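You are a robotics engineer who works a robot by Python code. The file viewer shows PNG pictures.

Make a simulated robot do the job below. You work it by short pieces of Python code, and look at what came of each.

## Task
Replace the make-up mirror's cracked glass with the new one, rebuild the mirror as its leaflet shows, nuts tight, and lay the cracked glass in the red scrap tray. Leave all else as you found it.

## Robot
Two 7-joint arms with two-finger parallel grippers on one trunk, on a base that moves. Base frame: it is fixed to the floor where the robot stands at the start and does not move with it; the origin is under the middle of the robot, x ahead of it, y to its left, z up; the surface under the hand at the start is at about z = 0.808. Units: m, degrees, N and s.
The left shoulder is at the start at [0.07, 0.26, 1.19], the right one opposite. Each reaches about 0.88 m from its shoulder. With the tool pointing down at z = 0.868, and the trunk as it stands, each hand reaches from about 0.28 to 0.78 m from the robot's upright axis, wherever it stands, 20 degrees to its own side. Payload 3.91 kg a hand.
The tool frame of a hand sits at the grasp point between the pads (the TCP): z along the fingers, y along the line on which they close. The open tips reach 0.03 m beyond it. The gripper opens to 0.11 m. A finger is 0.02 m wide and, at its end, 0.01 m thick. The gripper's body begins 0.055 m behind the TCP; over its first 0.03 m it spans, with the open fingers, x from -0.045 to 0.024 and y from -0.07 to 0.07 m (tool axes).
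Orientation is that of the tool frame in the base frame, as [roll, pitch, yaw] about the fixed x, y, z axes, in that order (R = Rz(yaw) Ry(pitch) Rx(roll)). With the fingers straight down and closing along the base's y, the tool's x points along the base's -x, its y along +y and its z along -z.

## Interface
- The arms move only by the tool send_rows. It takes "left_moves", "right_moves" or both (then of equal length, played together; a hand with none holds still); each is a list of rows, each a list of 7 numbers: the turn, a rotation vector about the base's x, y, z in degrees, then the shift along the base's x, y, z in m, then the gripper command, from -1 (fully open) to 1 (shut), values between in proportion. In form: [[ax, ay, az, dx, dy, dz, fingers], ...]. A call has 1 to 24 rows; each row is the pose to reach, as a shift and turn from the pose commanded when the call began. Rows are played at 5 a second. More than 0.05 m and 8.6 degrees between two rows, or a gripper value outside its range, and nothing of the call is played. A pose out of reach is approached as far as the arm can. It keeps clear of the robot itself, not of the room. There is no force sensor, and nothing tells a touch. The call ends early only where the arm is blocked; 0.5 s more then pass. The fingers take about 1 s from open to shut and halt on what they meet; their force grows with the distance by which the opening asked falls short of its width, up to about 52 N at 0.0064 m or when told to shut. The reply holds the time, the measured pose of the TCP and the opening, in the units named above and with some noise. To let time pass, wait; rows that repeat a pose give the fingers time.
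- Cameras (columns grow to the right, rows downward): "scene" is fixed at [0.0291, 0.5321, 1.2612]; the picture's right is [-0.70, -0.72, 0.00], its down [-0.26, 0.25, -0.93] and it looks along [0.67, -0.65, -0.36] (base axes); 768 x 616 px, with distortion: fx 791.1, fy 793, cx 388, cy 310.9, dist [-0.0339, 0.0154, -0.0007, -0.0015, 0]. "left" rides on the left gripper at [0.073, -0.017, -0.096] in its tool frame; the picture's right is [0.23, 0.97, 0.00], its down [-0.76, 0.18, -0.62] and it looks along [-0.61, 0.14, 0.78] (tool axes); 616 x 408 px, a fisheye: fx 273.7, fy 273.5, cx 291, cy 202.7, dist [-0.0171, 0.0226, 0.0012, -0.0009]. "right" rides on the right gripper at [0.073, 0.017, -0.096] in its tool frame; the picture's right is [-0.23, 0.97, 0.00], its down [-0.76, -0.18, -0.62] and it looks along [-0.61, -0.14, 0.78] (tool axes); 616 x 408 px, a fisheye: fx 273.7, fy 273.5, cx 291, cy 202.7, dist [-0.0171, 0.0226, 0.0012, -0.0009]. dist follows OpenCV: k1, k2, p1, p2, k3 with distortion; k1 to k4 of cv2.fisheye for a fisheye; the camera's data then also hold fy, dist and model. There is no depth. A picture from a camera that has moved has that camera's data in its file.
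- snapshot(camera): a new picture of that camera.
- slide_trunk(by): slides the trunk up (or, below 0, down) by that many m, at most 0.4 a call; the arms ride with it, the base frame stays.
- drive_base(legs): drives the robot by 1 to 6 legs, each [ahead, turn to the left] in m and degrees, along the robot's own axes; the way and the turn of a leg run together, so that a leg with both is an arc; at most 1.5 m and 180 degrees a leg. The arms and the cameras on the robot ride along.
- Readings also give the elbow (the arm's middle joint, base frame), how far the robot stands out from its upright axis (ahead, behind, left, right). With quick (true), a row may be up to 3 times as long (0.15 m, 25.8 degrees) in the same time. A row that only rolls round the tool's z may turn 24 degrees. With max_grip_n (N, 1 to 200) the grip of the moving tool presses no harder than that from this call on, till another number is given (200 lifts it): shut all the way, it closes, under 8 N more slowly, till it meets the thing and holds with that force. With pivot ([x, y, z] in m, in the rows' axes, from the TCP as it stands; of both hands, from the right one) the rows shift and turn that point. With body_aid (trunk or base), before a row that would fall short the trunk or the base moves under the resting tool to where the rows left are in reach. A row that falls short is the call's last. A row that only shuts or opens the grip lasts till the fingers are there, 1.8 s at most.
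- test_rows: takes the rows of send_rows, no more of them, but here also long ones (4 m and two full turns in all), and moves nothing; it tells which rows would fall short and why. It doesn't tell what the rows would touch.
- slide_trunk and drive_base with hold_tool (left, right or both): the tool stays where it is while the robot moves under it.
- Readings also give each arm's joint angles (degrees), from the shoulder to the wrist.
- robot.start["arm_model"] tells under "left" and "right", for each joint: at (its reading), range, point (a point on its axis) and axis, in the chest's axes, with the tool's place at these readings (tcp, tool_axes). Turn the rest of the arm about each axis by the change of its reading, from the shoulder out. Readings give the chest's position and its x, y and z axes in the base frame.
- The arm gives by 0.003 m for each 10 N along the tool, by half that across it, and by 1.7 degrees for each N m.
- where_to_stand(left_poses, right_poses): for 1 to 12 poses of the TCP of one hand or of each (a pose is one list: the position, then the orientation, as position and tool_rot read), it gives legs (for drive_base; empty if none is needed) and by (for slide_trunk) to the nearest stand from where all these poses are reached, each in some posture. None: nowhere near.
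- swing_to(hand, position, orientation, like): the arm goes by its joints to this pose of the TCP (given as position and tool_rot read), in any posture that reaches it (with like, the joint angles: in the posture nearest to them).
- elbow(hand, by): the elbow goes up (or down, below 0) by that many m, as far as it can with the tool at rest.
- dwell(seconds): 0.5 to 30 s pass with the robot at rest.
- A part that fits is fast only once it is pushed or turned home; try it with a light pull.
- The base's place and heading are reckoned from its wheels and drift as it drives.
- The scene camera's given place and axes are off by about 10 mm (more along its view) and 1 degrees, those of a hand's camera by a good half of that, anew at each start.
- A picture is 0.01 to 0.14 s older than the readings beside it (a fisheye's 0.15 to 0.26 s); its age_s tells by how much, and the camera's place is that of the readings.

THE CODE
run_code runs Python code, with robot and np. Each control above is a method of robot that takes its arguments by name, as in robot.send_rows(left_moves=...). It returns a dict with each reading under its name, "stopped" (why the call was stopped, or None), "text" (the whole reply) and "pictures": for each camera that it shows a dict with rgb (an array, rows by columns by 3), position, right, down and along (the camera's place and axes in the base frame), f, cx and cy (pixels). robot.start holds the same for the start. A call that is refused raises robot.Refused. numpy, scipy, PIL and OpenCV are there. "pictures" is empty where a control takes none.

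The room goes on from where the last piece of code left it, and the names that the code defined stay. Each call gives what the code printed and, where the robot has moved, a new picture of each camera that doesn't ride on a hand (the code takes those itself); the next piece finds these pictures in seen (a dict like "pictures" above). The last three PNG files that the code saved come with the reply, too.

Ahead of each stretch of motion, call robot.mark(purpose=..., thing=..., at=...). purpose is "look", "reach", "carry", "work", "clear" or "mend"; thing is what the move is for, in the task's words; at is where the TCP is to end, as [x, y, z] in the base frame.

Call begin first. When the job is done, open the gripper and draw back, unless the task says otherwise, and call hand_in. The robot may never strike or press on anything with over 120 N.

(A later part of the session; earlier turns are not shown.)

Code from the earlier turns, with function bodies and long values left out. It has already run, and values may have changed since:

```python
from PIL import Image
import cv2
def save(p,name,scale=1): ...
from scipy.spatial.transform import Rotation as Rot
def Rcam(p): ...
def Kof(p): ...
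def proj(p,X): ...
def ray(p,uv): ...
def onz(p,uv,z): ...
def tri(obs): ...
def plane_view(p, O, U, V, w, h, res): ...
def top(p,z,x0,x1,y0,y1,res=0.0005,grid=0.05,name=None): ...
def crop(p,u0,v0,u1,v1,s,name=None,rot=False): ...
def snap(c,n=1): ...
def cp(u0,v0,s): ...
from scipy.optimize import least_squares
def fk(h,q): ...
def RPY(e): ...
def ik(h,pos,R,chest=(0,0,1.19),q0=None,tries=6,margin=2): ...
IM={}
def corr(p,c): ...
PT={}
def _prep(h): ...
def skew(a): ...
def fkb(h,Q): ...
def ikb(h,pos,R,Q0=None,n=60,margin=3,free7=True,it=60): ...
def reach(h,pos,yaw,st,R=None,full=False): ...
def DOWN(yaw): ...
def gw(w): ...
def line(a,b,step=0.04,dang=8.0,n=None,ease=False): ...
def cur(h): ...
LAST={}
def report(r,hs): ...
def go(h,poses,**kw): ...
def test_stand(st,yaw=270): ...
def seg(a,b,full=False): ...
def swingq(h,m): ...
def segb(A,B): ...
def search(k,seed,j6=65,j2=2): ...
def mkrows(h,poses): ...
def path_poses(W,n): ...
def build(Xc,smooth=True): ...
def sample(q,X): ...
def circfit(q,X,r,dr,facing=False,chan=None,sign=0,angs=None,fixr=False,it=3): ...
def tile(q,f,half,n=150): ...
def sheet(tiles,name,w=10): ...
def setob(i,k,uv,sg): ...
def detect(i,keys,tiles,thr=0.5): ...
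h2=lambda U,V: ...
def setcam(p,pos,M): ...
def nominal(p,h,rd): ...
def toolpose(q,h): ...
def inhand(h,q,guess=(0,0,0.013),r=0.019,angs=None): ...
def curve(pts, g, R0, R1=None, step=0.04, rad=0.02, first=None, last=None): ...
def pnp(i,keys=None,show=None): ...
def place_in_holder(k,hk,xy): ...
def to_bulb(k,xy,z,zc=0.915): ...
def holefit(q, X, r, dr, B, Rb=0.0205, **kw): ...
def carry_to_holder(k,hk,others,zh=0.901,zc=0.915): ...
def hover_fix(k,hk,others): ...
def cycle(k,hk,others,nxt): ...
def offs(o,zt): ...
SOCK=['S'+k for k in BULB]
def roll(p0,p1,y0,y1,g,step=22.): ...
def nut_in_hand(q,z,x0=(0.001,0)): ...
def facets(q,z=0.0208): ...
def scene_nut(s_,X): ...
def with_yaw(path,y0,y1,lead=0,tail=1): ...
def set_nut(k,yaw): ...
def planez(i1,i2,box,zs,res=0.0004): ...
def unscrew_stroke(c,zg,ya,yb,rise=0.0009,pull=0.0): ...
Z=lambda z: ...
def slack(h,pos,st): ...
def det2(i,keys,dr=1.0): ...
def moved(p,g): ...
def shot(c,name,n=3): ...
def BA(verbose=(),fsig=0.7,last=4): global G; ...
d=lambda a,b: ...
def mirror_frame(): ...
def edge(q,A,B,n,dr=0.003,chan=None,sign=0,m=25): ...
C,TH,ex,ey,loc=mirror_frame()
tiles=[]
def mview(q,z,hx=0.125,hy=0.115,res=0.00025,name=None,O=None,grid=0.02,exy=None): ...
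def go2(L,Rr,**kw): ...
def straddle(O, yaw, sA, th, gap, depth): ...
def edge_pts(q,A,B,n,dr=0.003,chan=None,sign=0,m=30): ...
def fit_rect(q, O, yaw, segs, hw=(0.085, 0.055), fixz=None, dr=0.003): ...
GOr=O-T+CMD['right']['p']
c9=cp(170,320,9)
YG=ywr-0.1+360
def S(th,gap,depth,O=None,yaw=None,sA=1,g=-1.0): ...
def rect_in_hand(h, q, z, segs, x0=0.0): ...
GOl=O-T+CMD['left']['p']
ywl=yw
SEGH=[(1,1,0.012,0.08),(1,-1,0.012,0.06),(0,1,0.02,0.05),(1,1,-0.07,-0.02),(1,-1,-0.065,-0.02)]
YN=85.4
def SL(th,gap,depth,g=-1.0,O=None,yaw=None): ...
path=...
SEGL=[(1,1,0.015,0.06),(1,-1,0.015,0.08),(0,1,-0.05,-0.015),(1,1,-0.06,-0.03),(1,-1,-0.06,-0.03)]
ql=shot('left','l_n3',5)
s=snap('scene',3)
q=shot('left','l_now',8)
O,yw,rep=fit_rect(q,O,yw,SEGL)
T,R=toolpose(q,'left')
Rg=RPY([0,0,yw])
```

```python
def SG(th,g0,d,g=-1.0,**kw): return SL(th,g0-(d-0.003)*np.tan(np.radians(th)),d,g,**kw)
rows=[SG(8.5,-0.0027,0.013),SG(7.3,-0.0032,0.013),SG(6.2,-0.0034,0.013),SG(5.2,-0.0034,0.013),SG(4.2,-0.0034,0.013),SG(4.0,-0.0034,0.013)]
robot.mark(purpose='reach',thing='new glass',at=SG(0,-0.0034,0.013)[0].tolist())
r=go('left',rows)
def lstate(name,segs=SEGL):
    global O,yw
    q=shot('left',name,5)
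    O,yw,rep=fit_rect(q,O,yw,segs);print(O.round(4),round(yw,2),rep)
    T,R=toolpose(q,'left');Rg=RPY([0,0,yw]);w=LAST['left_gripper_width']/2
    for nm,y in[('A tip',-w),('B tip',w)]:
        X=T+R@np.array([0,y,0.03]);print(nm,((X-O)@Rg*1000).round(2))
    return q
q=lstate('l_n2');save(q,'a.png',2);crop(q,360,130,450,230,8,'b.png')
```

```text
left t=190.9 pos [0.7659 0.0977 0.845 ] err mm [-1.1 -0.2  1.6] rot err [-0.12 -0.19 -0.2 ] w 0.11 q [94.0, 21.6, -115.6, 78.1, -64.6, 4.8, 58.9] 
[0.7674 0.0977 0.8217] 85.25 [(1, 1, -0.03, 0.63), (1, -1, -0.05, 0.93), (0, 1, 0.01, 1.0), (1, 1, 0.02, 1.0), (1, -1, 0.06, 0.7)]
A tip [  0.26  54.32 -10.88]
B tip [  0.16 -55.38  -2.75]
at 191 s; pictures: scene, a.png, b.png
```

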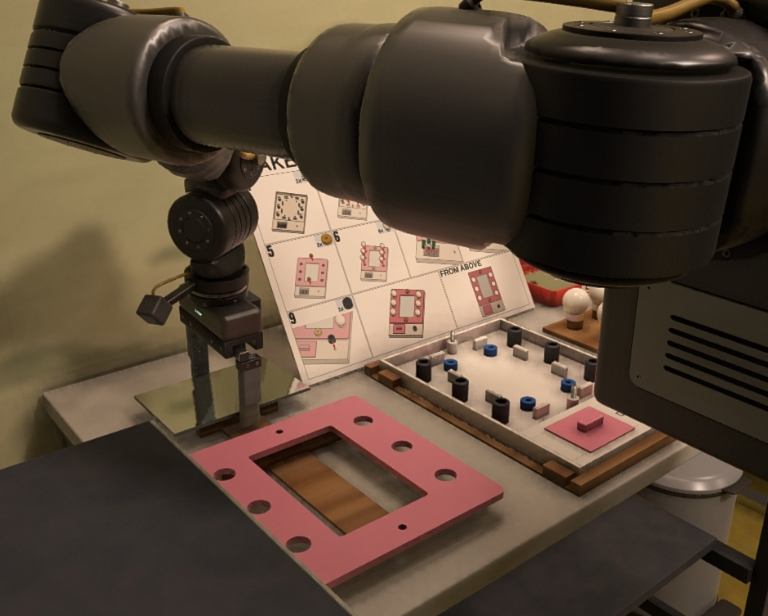

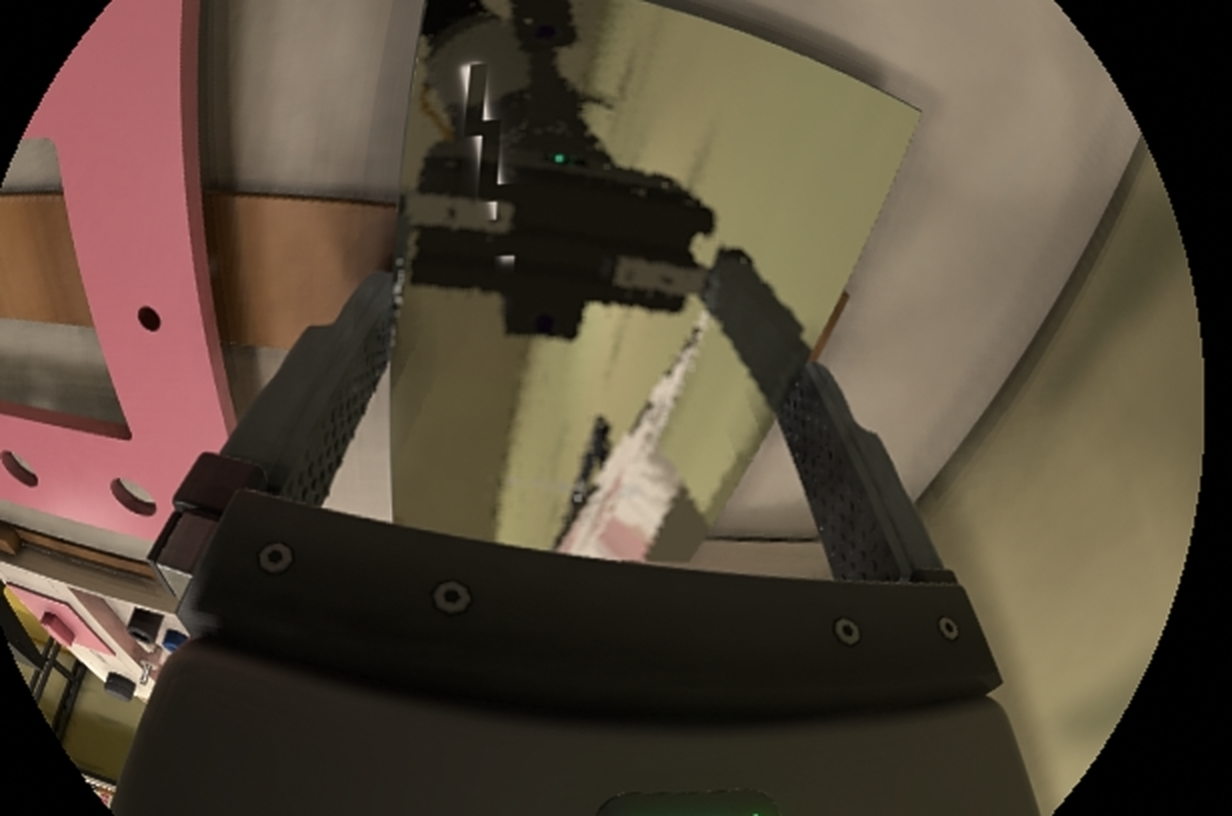

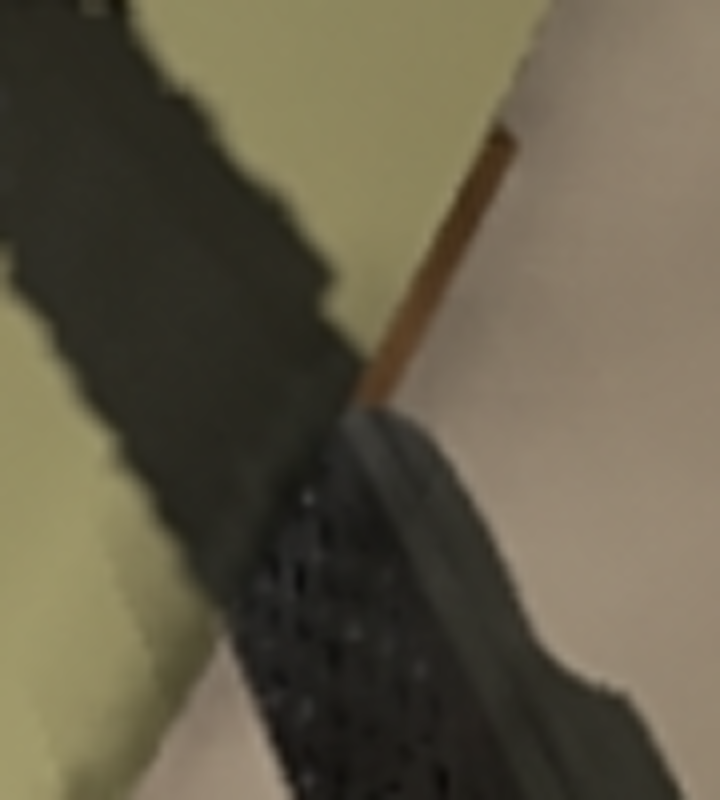

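```python
rows=[SG(2.5,-0.0033,0.013),SG(1.0,-0.0032,0.013),SG(0,-0.0031,0.013),SG(0,-0.0031,0.013),SG(0,-0.0031,0.013,1.0)]
r=go('left',rows,max_grip_n=20)
q=lstate('l_n3');save(q,'a.png',2)
print(rect_in_hand('left',q,0.019,SEGL))
print(C,TH,ex,ey)
```

```text
left t=192.4 pos [0.7674 0.098  0.8407] err mm [-0.8  0.2  1.1] rot err [-0.12 -0.19 -0.2 ] w 0.1098 q [93.3, 19.1, -116.4, 71.9, -66.5, 10.5, 55.6] 
[0.7676 0.0982 0.8223] 84.88 [(1, 1, -0.03, 0.67), (1, -1, 0.03, 0.87), (0, 1, 0.01, 1.0), (1, 1, 0.0, 0.87), (1, -1, -0.16, 0.4)]
A tip [ -0.57  54.97 -12.05]
B tip [  0.12 -54.82 -11.59]
(array([ 2.19240449e-04, -4.02762014e-05, -1.82727587e-02]), np.float64(-0.3680334280457278), [(1, 1, -0.01, 0.6), (1, -1, 0.09, 0.87), (0, 1, -0.01, 1.0), (1, 1, 0.02, 0.87), (1, -1, -0.26, 0.43)])
[ 0.58398316 -0.19705917  0.8263585 ] -5.040458271179529 [ 0.99613291 -0.08785916 -0.        ] [0.08785916 0.99613291 0.        ]
at 192 s; pictures: scene, a.png
```

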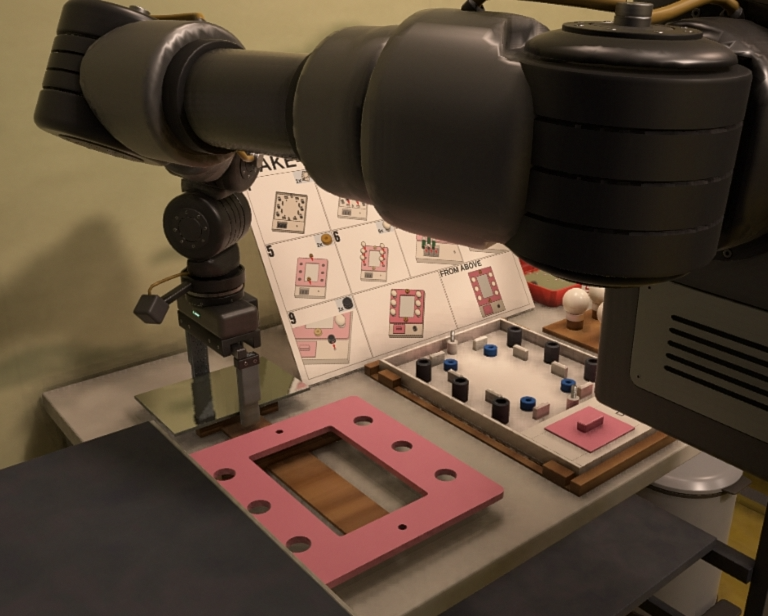

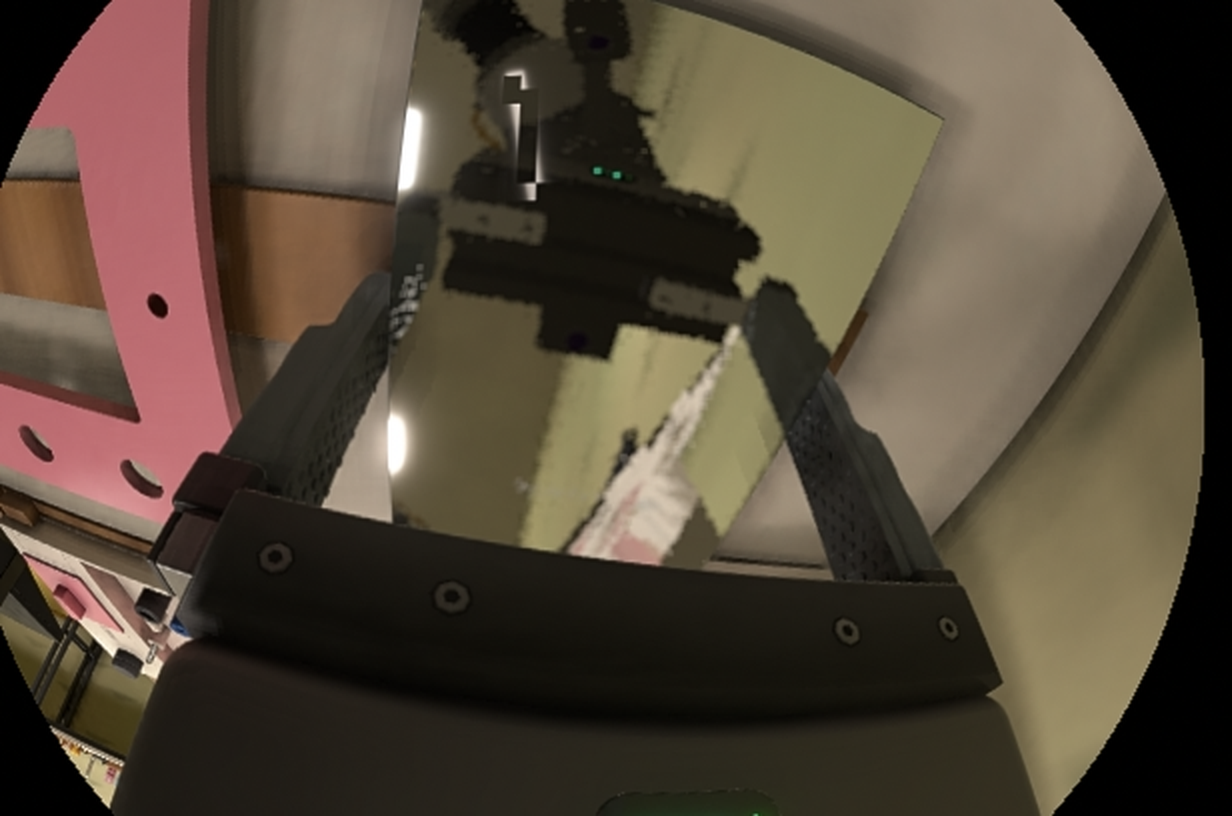

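```python
p0,R0,_=cur('left')
hov=np.r_[C[:2]+0.001*ey,0.866]
path=curve([p0+[0,0,0.012],np.r_[p0[:2]+[-0.004,0.004],0.885],[0.645,0.085,0.89],np.r_[hov[:2]+[0.002,0.03],0.885],hov],1.0,R0,step=0.035,rad=0.05)
path=with_yaw(path,YN,TH+0.3,lead=2,tail=2)
mn=1
for p,R,g in path:
    for a in np.linspace(-.085,.085,9):
        for b in np.linspace(-.055,.055,7):
            X=p+R@np.array([a,b,0.02]);xl=0.745+0.088*X[1]+(X[2]-0.8)*0.577
            mn=min(mn,np.hypot(max(xl-X[0],0),max(X[1]-0.0,0)))
print(len(path),mn)
rows=[(p0+[0,0,0.004],R0,1.0),(p0+[0,0,0.012],R0,1.0)]+path+[path[-1]]
print(robot.test_rows(left_moves=mkrows('left',rows[:24]))['text'][:400])
print([np.round(np.r_[p,np.degrees(np.arctan2(R[1,0],R[0,0]))],3).tolist() for p,R,g in rows])
```

```text
Traceback (most recent call last):
  File "code90", line 3, in <module>
    hov=np.r_[C[:2]+0.001*ey,0.866]
              ~~~~~^~~~~~~~~
ValueError: operands could not be broadcast together with shapes (2,) (3,)
at 192 s; pictures: none, as the robot has not moved
```

```python
p0,R0,_=cur('left')
hov=np.r_[(C+0.001*ey)[:2],0.866]
path=curve([p0+[0,0,0.012],np.r_[p0[:2]+[-0.004,0.004],0.885],[0.645,0.085,0.89],np.r_[hov[:2]+[0.002,0.03],0.885],hov],1.0,R0,step=0.035,rad=0.05)
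path=with_yaw(path,YN,TH+0.3,lead=2,tail=2)
mn=1
for p,R,g in path:
    for a in np.linspace(-.085,.085,9):
        for b in np.linspace(-.055,.055,7):
            X=p+R@np.array([a,b,0.02]);xl=0.745+0.088*X[1]+(X[2]-0.8)*0.577
            mn=min(mn,np.hypot(max(xl-X[0],0),max(X[1]-0.0,0)))
print(len(path),mn)
rows=[(p0+[0,0,0.004],R0,1.0),(p0+[0,0,0.012],R0,1.0)]+path+[path[-1]]
print(robot.test_rows(left_moves=mkrows('left',rows[:24]))['text'][:400])
print([np.round(np.r_[p,np.degrees(np.arctan2(R[1,0],R[0,0]))],3).tolist() for p,R,g in rows])
qs=IM['scene6']['q'];s=dict(qs);s['rgb']=snap('scene')['rgb']
# leaflet's left lower corner and the glass's right corner in the scene picture
print(onz(s,[[307,383]],0.799),onz(s,[[309,388]],0.822))
```

```text
15 0.008498237974842685
every row is in reach
[[0.768, 0.098, 0.844, 85.4], [0.768, 0.098, 0.852, 85.4], [0.759, 0.099, 0.871, 85.4], [0.738, 0.098, 0.882, 85.4], [0.714, 0.095, 0.887, 77.205], [0.687, 0.09, 0.888, 69.011], [0.663, 0.075, 0.889, 60.816], [0.644, 0.05, 0.889, 52.622], [0.631, 0.02, 0.889, 44.427], [0.622, -0.012, 0.888, 36.232], [0.615, -0.044, 0.887, 28.038], [0.608, -0.074, 0.887, 19.843], [0.601, -0.103, 0.886, 11.649], [0.595, -0.129, 0.883, 3.454], [0.59, -0.153, 0.88, -4.74], [0.587, -0.176, 0.875, -4.74], [0.584, -0.196, 0.866, -4.74], [0.584, -0.196, 0.866, -4.74]]
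[[ 0.75444152 -0.01329109  0.799     ]] [[0.70681334 0.01974312 0.822     ]]
at 192 s; pictures: scene
```

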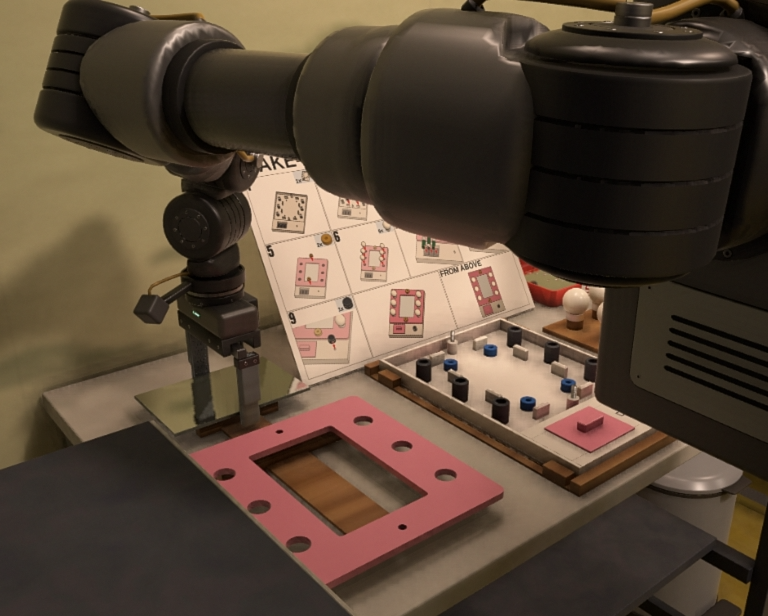

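```python
robot.mark(purpose='carry',thing='new glass',at=[hov[0],hov[1],0.837])
r=go('left',rows)
q=shot('left','l_h1',5);save(q,'a.png',2)
print(rect_in_hand('left',q,0.0183,SEGL))
mview(q,0.825,hx=0.13,hy=0.12,name='b.png')
```

```text
left t=196.5 pos [ 0.5838 -0.1939  0.8664] err mm [-0.3  2.2  0.4] rot err [-0.3   0.02  0.14] w 0.1096 q [97.8, -16.1, -114.1, 81.2, -64.9, 11.1, 9.7] 
(array([ 0.00046284, -0.00017842, -0.0178517 ]), np.float64(-0.14287715145816185), [(1, 1, -0.09, 1.0), (1, -1, -0.09, 0.83), (0, 1, 0.02, 0.97), (1, 1, 0.05, 1.0), (1, -1, 0.06, 0.83)])
at 196 s; pictures: scene, a.png, b.png
```

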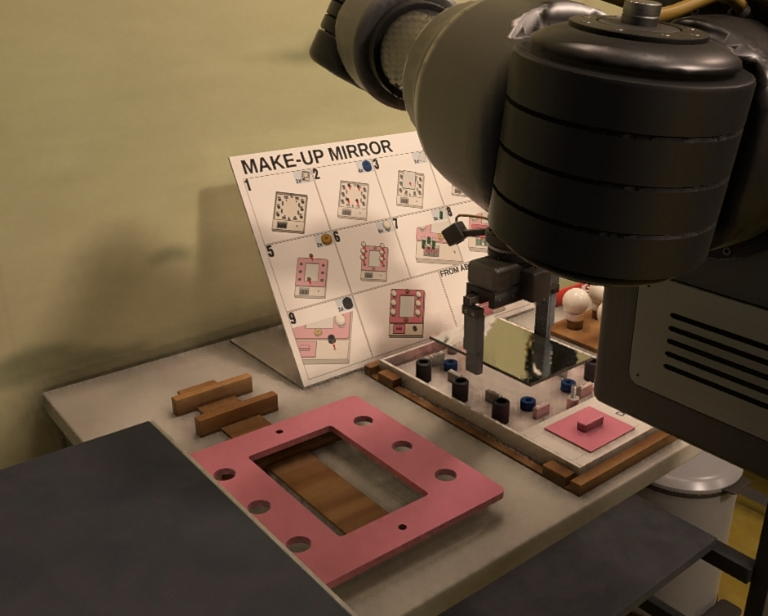

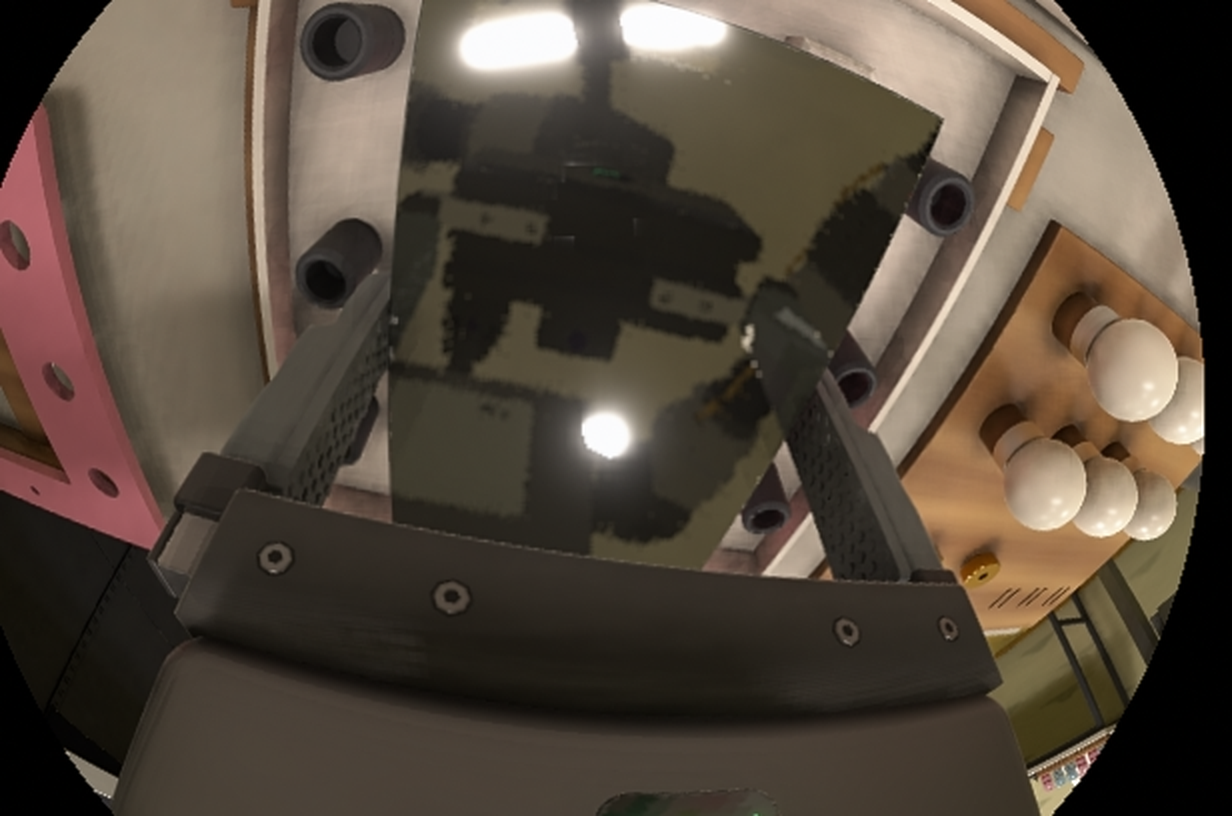

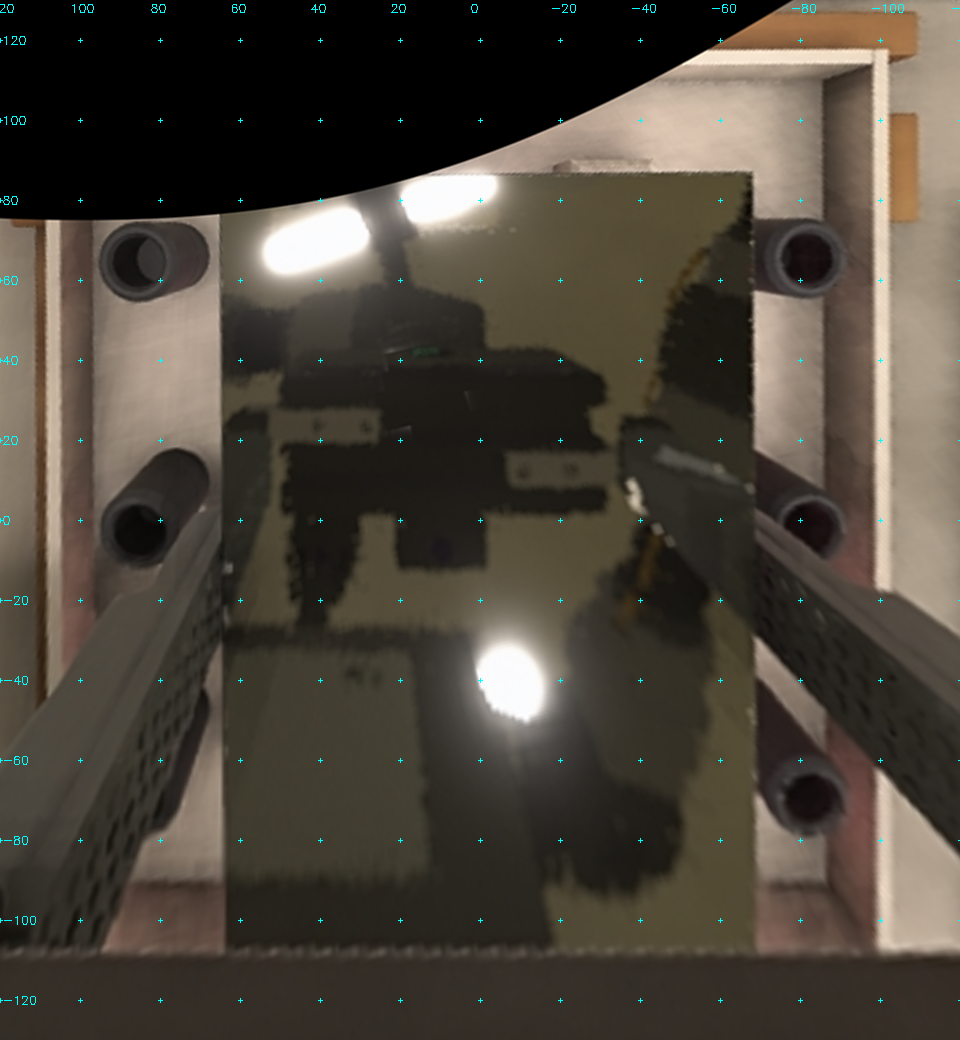

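```python
MS={'L3':(0.0658,0.082),'L2':(0,0.082),'R3':(0.0658,-0.082),'R2':(0,-0.082),'R1':(-0.0658,-0.082),'L1':(-0.0658,0.082)}
print({k:((PT[k]-C)@RPY([0,0,TH])).round(4).tolist() for k in SOCK})
def sockfit(q,Cg,thg,keys,angs={}):
    Rg=RPY([0,0,thg]);D=[]
    for k in keys:
        X=Cg+Rg@np.r_[MS[k],0]
        f=circfit(q,X,0.0063,0.003,chan=[1,1,1],sign=1,angs=angs.get(k))
        t=tile(q,f,0.014,200);cv2.putText(t,"%s %.2f r%.1f"%(k,f['inl'],f['r']*1000),(2,12),0,0.4,(0,255,0),1);tiles.append(t);D.append(f['uv'])
    D=np.array(D);M=np.array([np.r_[MS[k],0] for k in keys])
    s_=least_squares(lambda v:(proj(q,v[:3]+M@RPY([0,0,v[3]]).T)-D).ravel(),np.r_[Cg,thg],x_scale=[1e-3,1e-3,1e-3,.3],loss='soft_l1',f_scale=0.3)
    return s_.x[:3],s_.x[3],s_.fun.round(2)
tiles=[]
Cn,THn,res=sockfit(q,np.r_[(C+0.002*ey-0.001*ex)[:2],0.825],TH,['L3','L2','R3','R2','R1'],{'R2':np.arange(-150,30,5)});sheet(tiles,'a.png',5)
print(Cn,THn,res)
T,R=toolpose(q,'left');print(((T-Cn)@RPY([0,0,THn])*1000).round(2),np.degrees(np.arctan2(R[1,0],R[0,0]))-THn, R[:,2])
```

```text
{'SR1': [-0.0658, -0.0822, -0.0001], 'SR2': [-0.0, -0.0821, 0.0], 'SR3': [0.0658, -0.082, -0.0], 'SL1': [-0.066, 0.0821, 0.0], 'SL2': [0.0001, 0.0821, 0.0001], 'SL3': [0.066, 0.0821, -0.0001]}
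[ 0.58363345 -0.19498424  0.82746945] -4.830594675312987 [-0.41  0.01  0.21 -0.2   0.18  0.16 -2.2   0.23  0.55 -0.72]
[-0.34  1.25 38.57] 0.20682108532696297 [ 0.00108772 -0.0039629  -0.99999156]
at 196 s; pictures: a.png
```

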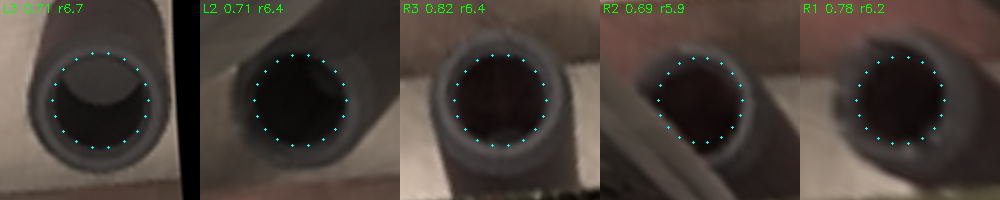

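```python
print([(k,v['cam'],None if v['cmd'] is None else v['cmd'][0].round(4).tolist()) for k,v in list(IM.items())[-26:]])
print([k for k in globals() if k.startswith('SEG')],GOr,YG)
```

```text
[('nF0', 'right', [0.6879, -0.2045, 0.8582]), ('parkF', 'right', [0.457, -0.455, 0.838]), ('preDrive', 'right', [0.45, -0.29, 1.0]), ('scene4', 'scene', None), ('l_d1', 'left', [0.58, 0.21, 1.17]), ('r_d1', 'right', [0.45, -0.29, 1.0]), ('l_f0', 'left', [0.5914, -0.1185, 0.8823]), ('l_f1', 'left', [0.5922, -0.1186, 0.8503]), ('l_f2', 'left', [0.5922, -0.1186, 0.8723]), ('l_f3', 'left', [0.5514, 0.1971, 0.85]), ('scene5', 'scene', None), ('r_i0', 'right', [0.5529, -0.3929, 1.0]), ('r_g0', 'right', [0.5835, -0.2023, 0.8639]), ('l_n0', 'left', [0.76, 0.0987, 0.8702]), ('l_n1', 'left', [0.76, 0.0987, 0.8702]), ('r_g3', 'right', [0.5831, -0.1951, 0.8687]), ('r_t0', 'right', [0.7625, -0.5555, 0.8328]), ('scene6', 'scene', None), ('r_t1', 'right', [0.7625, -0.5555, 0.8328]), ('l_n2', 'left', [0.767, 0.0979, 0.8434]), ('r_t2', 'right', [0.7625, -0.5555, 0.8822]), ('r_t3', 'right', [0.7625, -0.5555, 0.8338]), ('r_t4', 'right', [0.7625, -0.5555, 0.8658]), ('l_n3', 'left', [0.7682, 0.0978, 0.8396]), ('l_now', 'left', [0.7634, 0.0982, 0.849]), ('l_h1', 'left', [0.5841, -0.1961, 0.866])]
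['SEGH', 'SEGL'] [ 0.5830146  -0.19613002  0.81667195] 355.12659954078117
at 196 s; pictures: none, as the robot has not moved
```

```python
tiles=[]
q0=IM['r_g0']['q'];save(q0,'b.png',2)
C0,T0,res=sockfit(q0,np.r_[C[:2],0.826],TH,['L3','L2','R3','R2','L1']);sheet(tiles,'a.png',5)
print(C0,T0,res,SEGH)
Og,yg,rep=fit_rect(q0,GOr,YG,SEGH);print(Og,yg,rep)
print(((Og-C0)@RPY([0,0,T0])*1000).round(2))
print(toolpose(q0,'right')[0])
```

```text
[ 0.5835673  -0.19665738  0.82822582] -4.853441687370167 [-0.07 -0.1   0.05  0.07  0.11  0.16 -0.19 -0.44  0.01  0.22] [(1, 1, 0.012, 0.08), (1, -1, 0.012, 0.06), (0, 1, 0.02, 0.05), (1, 1, -0.07, -0.02), (1, -1, -0.065, -0.02)]
[ 0.58416859 -0.19583825  0.8173358 ] 355.25726240571447 [(1, 1, 0.14, 0.67), (1, -1, 0.21, 0.57), (0, 1, -0.08, 0.53), (1, 1, -0.22, 0.73), (1, -1, -0.14, 0.87)]
[  0.53   0.87 -10.89]
[ 0.58413312 -0.20192838  0.86456908]
at 196 s; pictures: b.png, a.png
```

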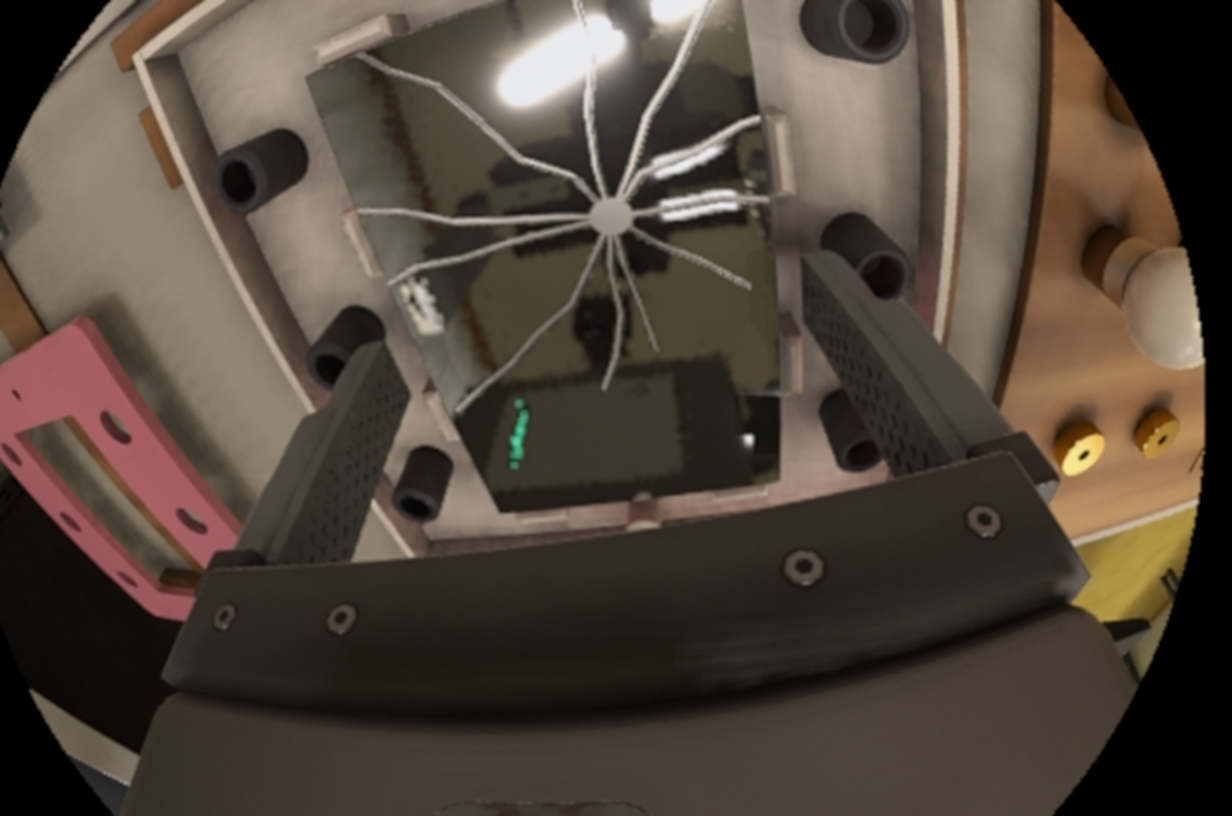

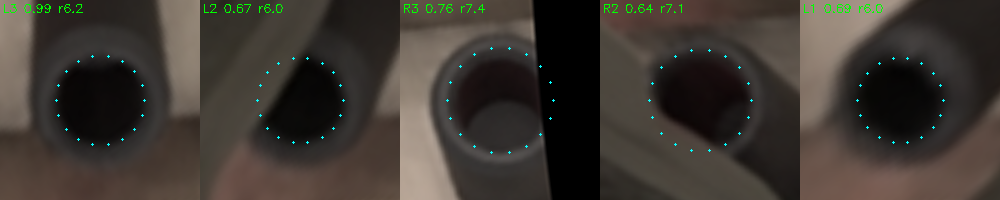

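```python
p0,R0,_=cur('left');exn,eyn=RPY([0,0,THn])[:,0],RPY([0,0,THn])[:,1]
e=p0-0.0009*eyn;e[2]=0.845
r=go('left',[(np.r_[e[:2],0.856],R0,1.0),(np.r_[e[:2],0.848],R0,1.0),(e,R0,1.0),(e,R0,1.0)])
q=shot('left','l_h2',5);save(q,'a.png',2)
tiles=[]
Cn2,THn2,res=sockfit(q,Cn,THn,['L3','L2','R3','R1']);sheet(tiles,'c.png',5);print(Cn2,THn2,res)
T,R=toolpose(q,'left');print(T,((T-Cn2)@RPY([0,0,THn2])*1000).round(2),np.degrees(np.arctan2(R[1,0],R[0,0]))-THn2, R[:,2])
mview(q,T[2]-0.018,hx=0.12,hy=0.11,name='b.png',O=Cn2,exy=(exn,eyn))
```

```text
left t=197.4 pos [ 0.5829 -0.1963  0.8455] err mm [-1.1  0.7  0.5] rot err [-0.2   0.02  0.14] w 0.1096 q [96.5, -17.1, -116.4, 79.7, -62.9, 10.8, 9.5] 
[ 0.5820057  -0.19534489  0.82589509] -4.852657179687633 [-0.49  0.01  0.21 -0.13  0.09  0.44  0.02 -1.72]
[ 0.58271356 -0.19610717  0.84512705] [ 0.77 -0.7  19.23] 0.261825925872043 [ 0.00172912 -0.00323783 -0.99999326]
at 197 s; pictures: scene, a.png, c.png, b.png
```

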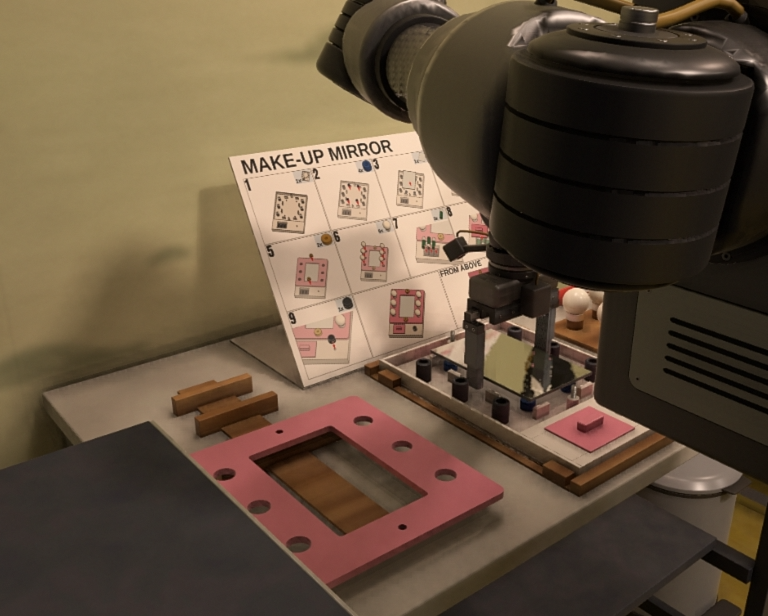

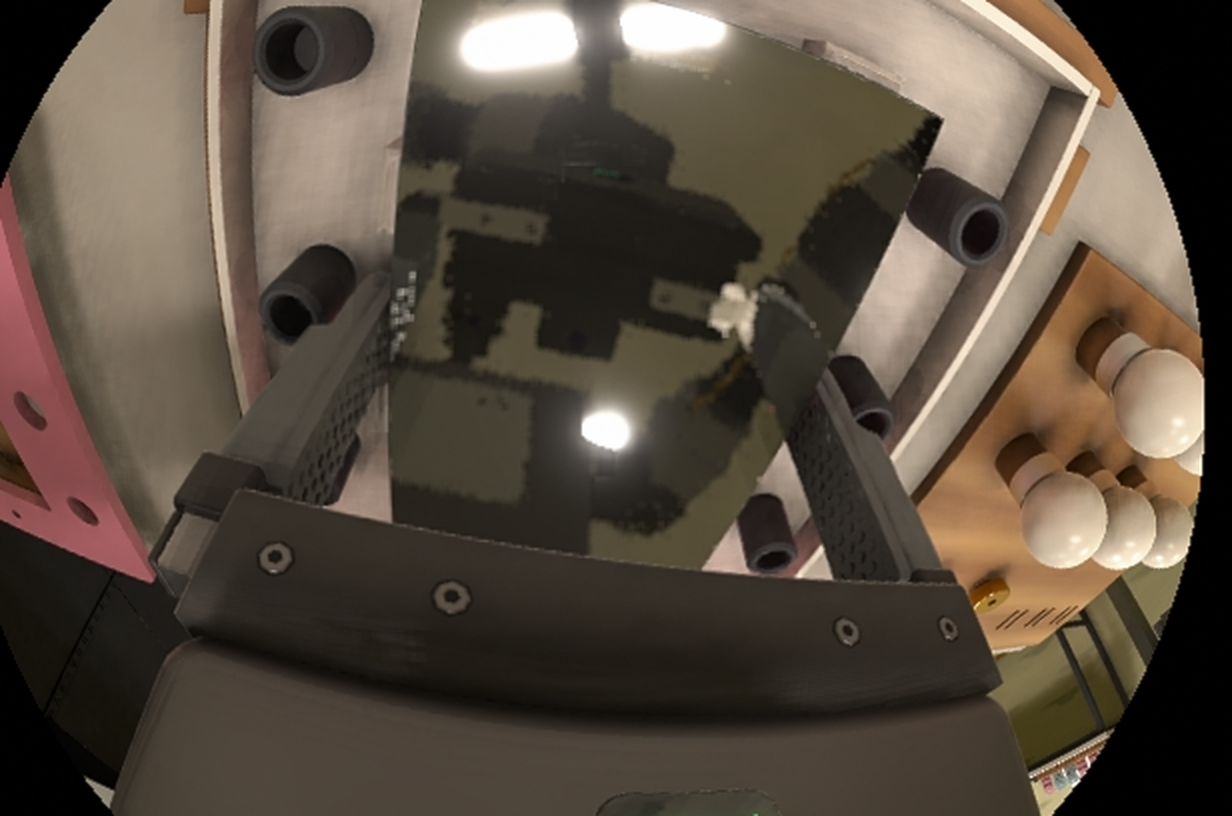

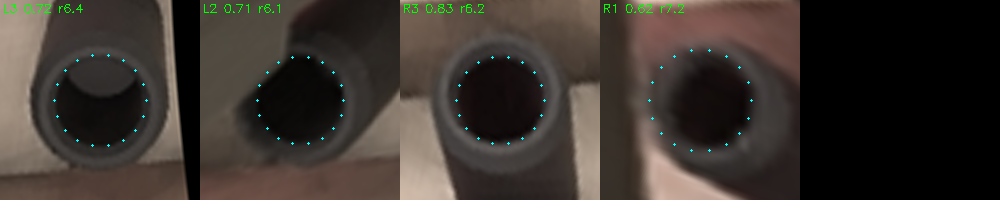

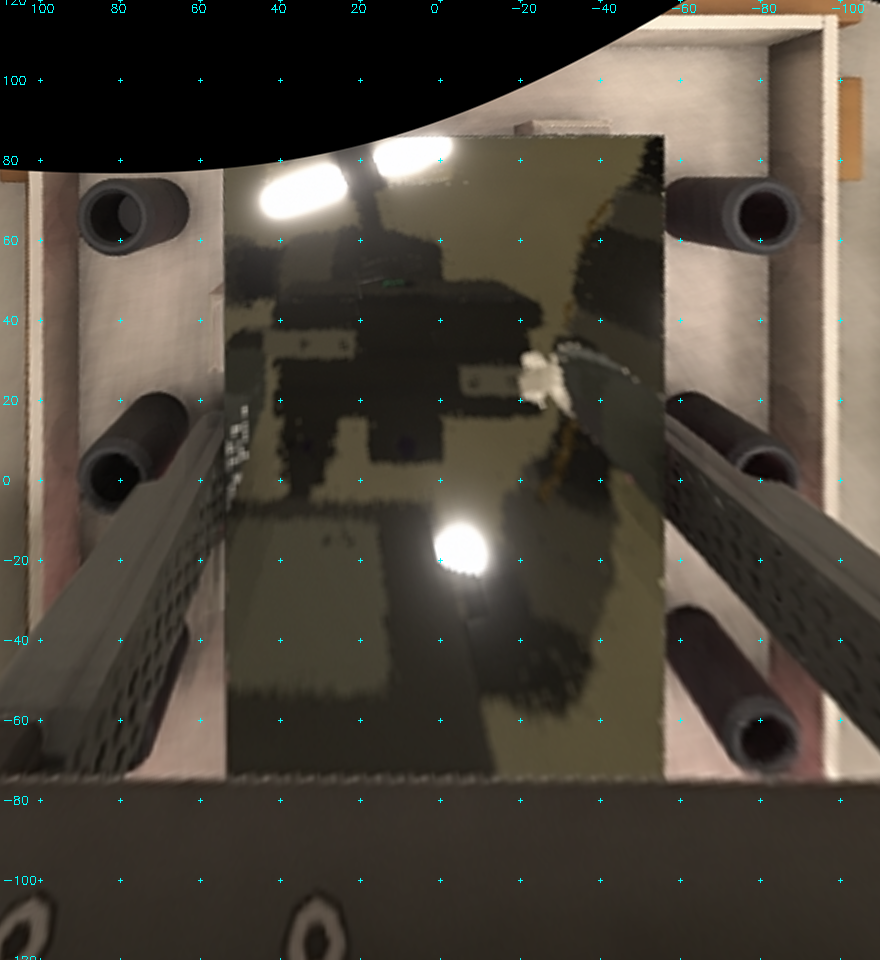

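```python
p0,R0,_=cur('left')
e=p0-0.0008*exn+0.0005*eyn;e[2]=0.8348
r=go('left',[(np.r_[e[:2],0.843],R0,1.0),(np.r_[e[:2],0.840],R0,1.0),(np.r_[e[:2],0.837],R0,1.0),(e,R0,1.0),(e,R0,1.0)])
q=shot('left','l_h3',5);save(q,'a.png',2)
tiles=[]
Cn3,THn3,res=sockfit(q,Cn2,THn2,['L3','L2','R3']);print(Cn3,THn3,res)
T,R=toolpose(q,'left');print(T,((T-Cn3)@RPY([0,0,THn3])*1000).round(2),np.degrees(np.arctan2(R[1,0],R[0,0]))-THn3, R[:,2])
print(rect_in_hand('left',q,0.0183,SEGL))
mview(q,T[2]-0.018,hx=0.12,hy=0.11,name='b.png',O=Cn3,exy=(exn,eyn))
s=snap('scene',5);crop(s,400,310,610,450,5,'c.png')
```

```text
left t=198.8 pos [ 0.5823 -0.1958  0.8354] err mm [-0.9  0.6  0.6] rot err [-0.01 -0.1   0.04] w 0.1096 q [95.4, -17.5, -117.3, 78.7, -62.5, 10.4, 8.9] 
[ 0.58275407 -0.19565224  0.82653826] -4.7559212725183775 [-0.29  0.01  0.4  -0.16  0.01  0.1 ]
[ 0.58246623 -0.195917    0.83493103] [-0.26 -0.29  8.39] 0.024501899313117192 [ 1.07289238e-03 -3.15492137e-04 -9.99999375e-01]
(array([ 6.60869890e-04,  3.73516069e-05, -1.76369246e-02]), np.float64(-0.014046417118752565), [(1, 1, -0.35, 0.13), (1, -1, -0.05, 0.93), (0, 1, -0.0, 0.77), (1, 1, 0.05, 0.83), (1, -1, 0.05, 1.0)])
at 199 s; pictures: scene, a.png, b.png, c.png
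```

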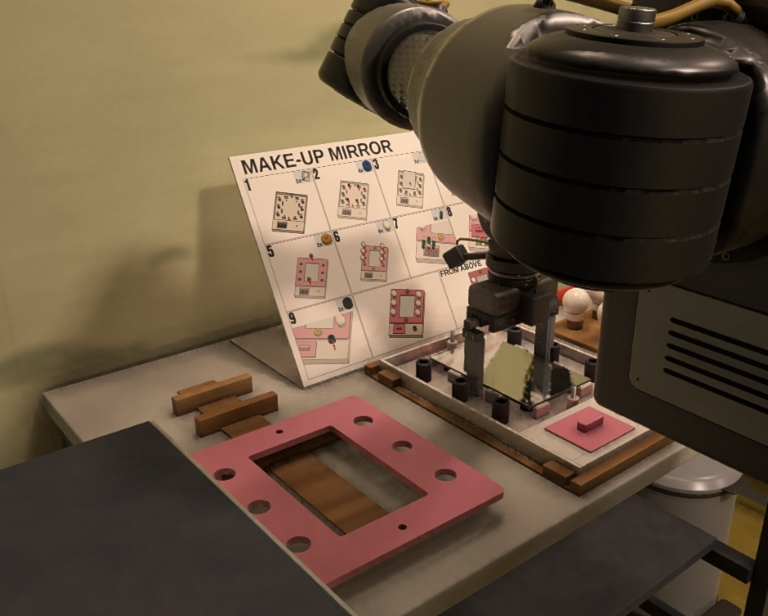

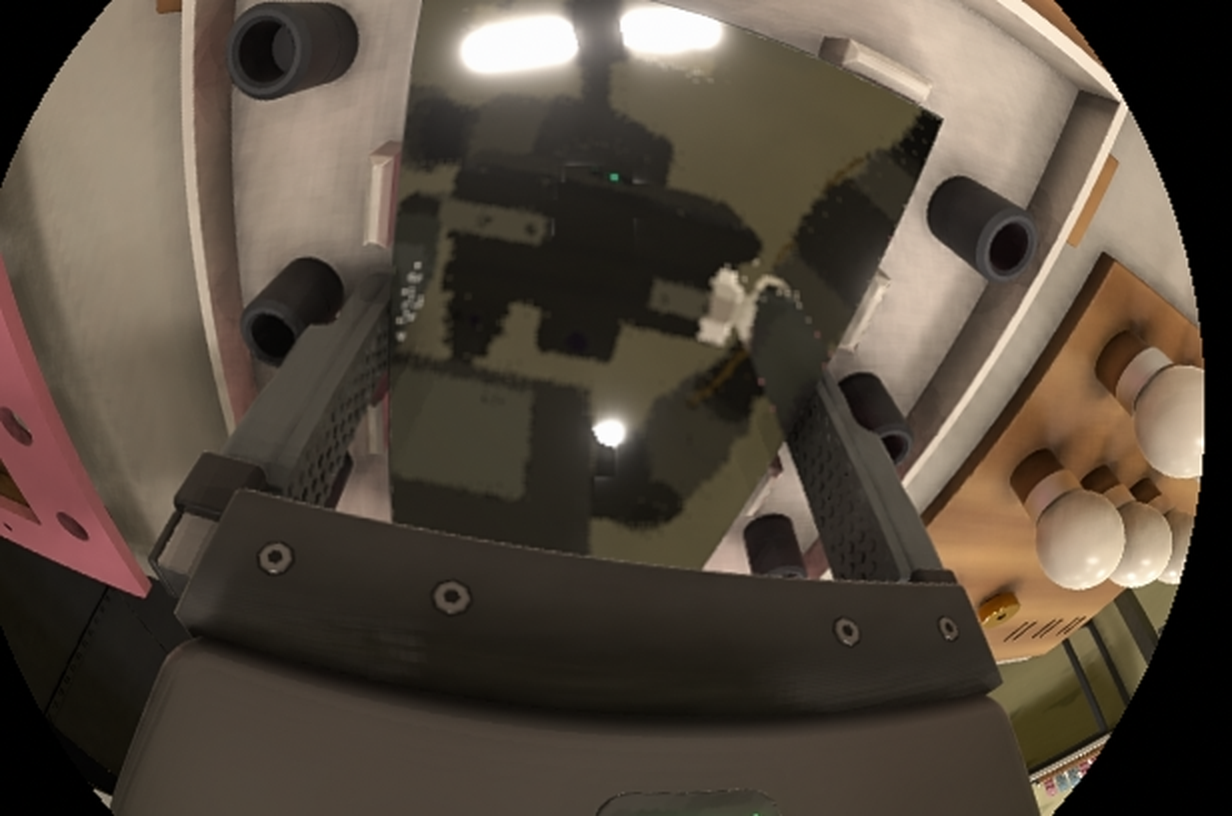

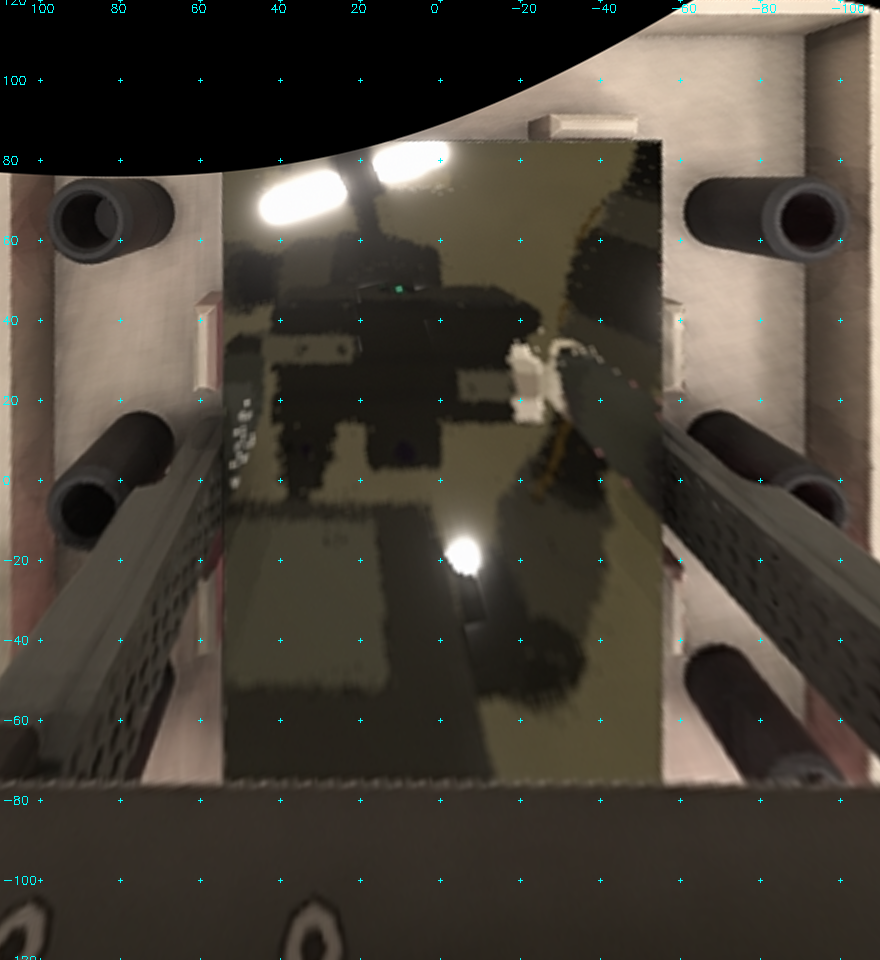

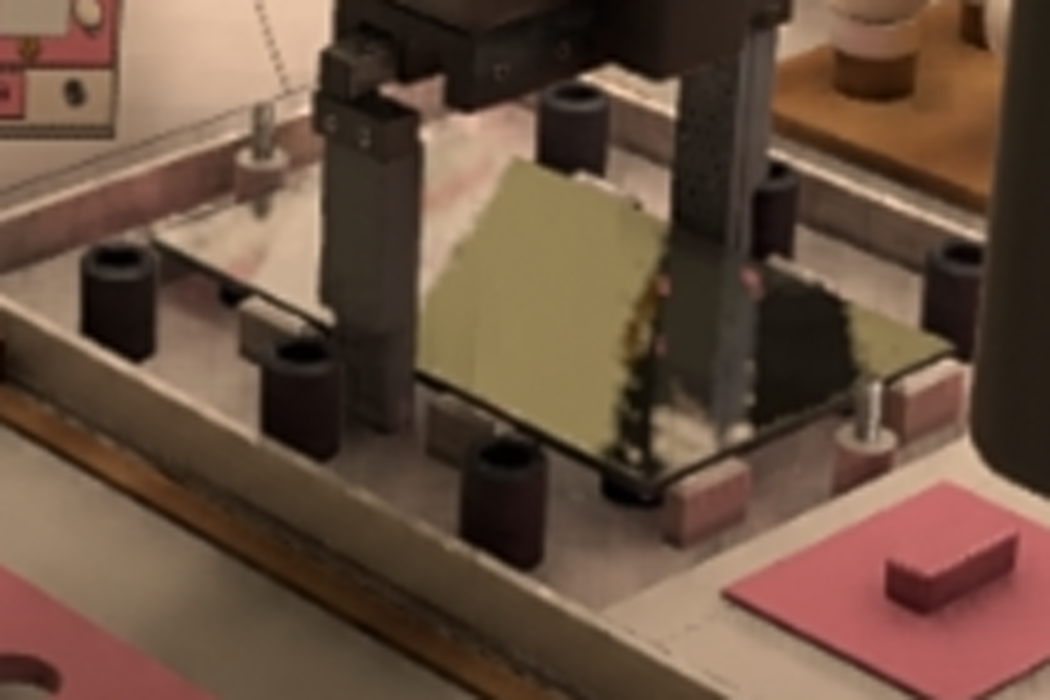

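```python
s=snap('scene',8)
a=crop(IM['scene5']['raw'],480,365,605,425,9);b=crop(s,480,365,605,425,9)
Image.fromarray(np.vstack([a,b])).save('a.png')
a=crop(IM['scene5']['raw'],410,325,535,385,9);b=crop(s,410,325,535,385,9)
Image.fromarray(np.vstack([a,b])).save('b.png')
```

```text
at 199 s; pictures: a.png, b.png
```

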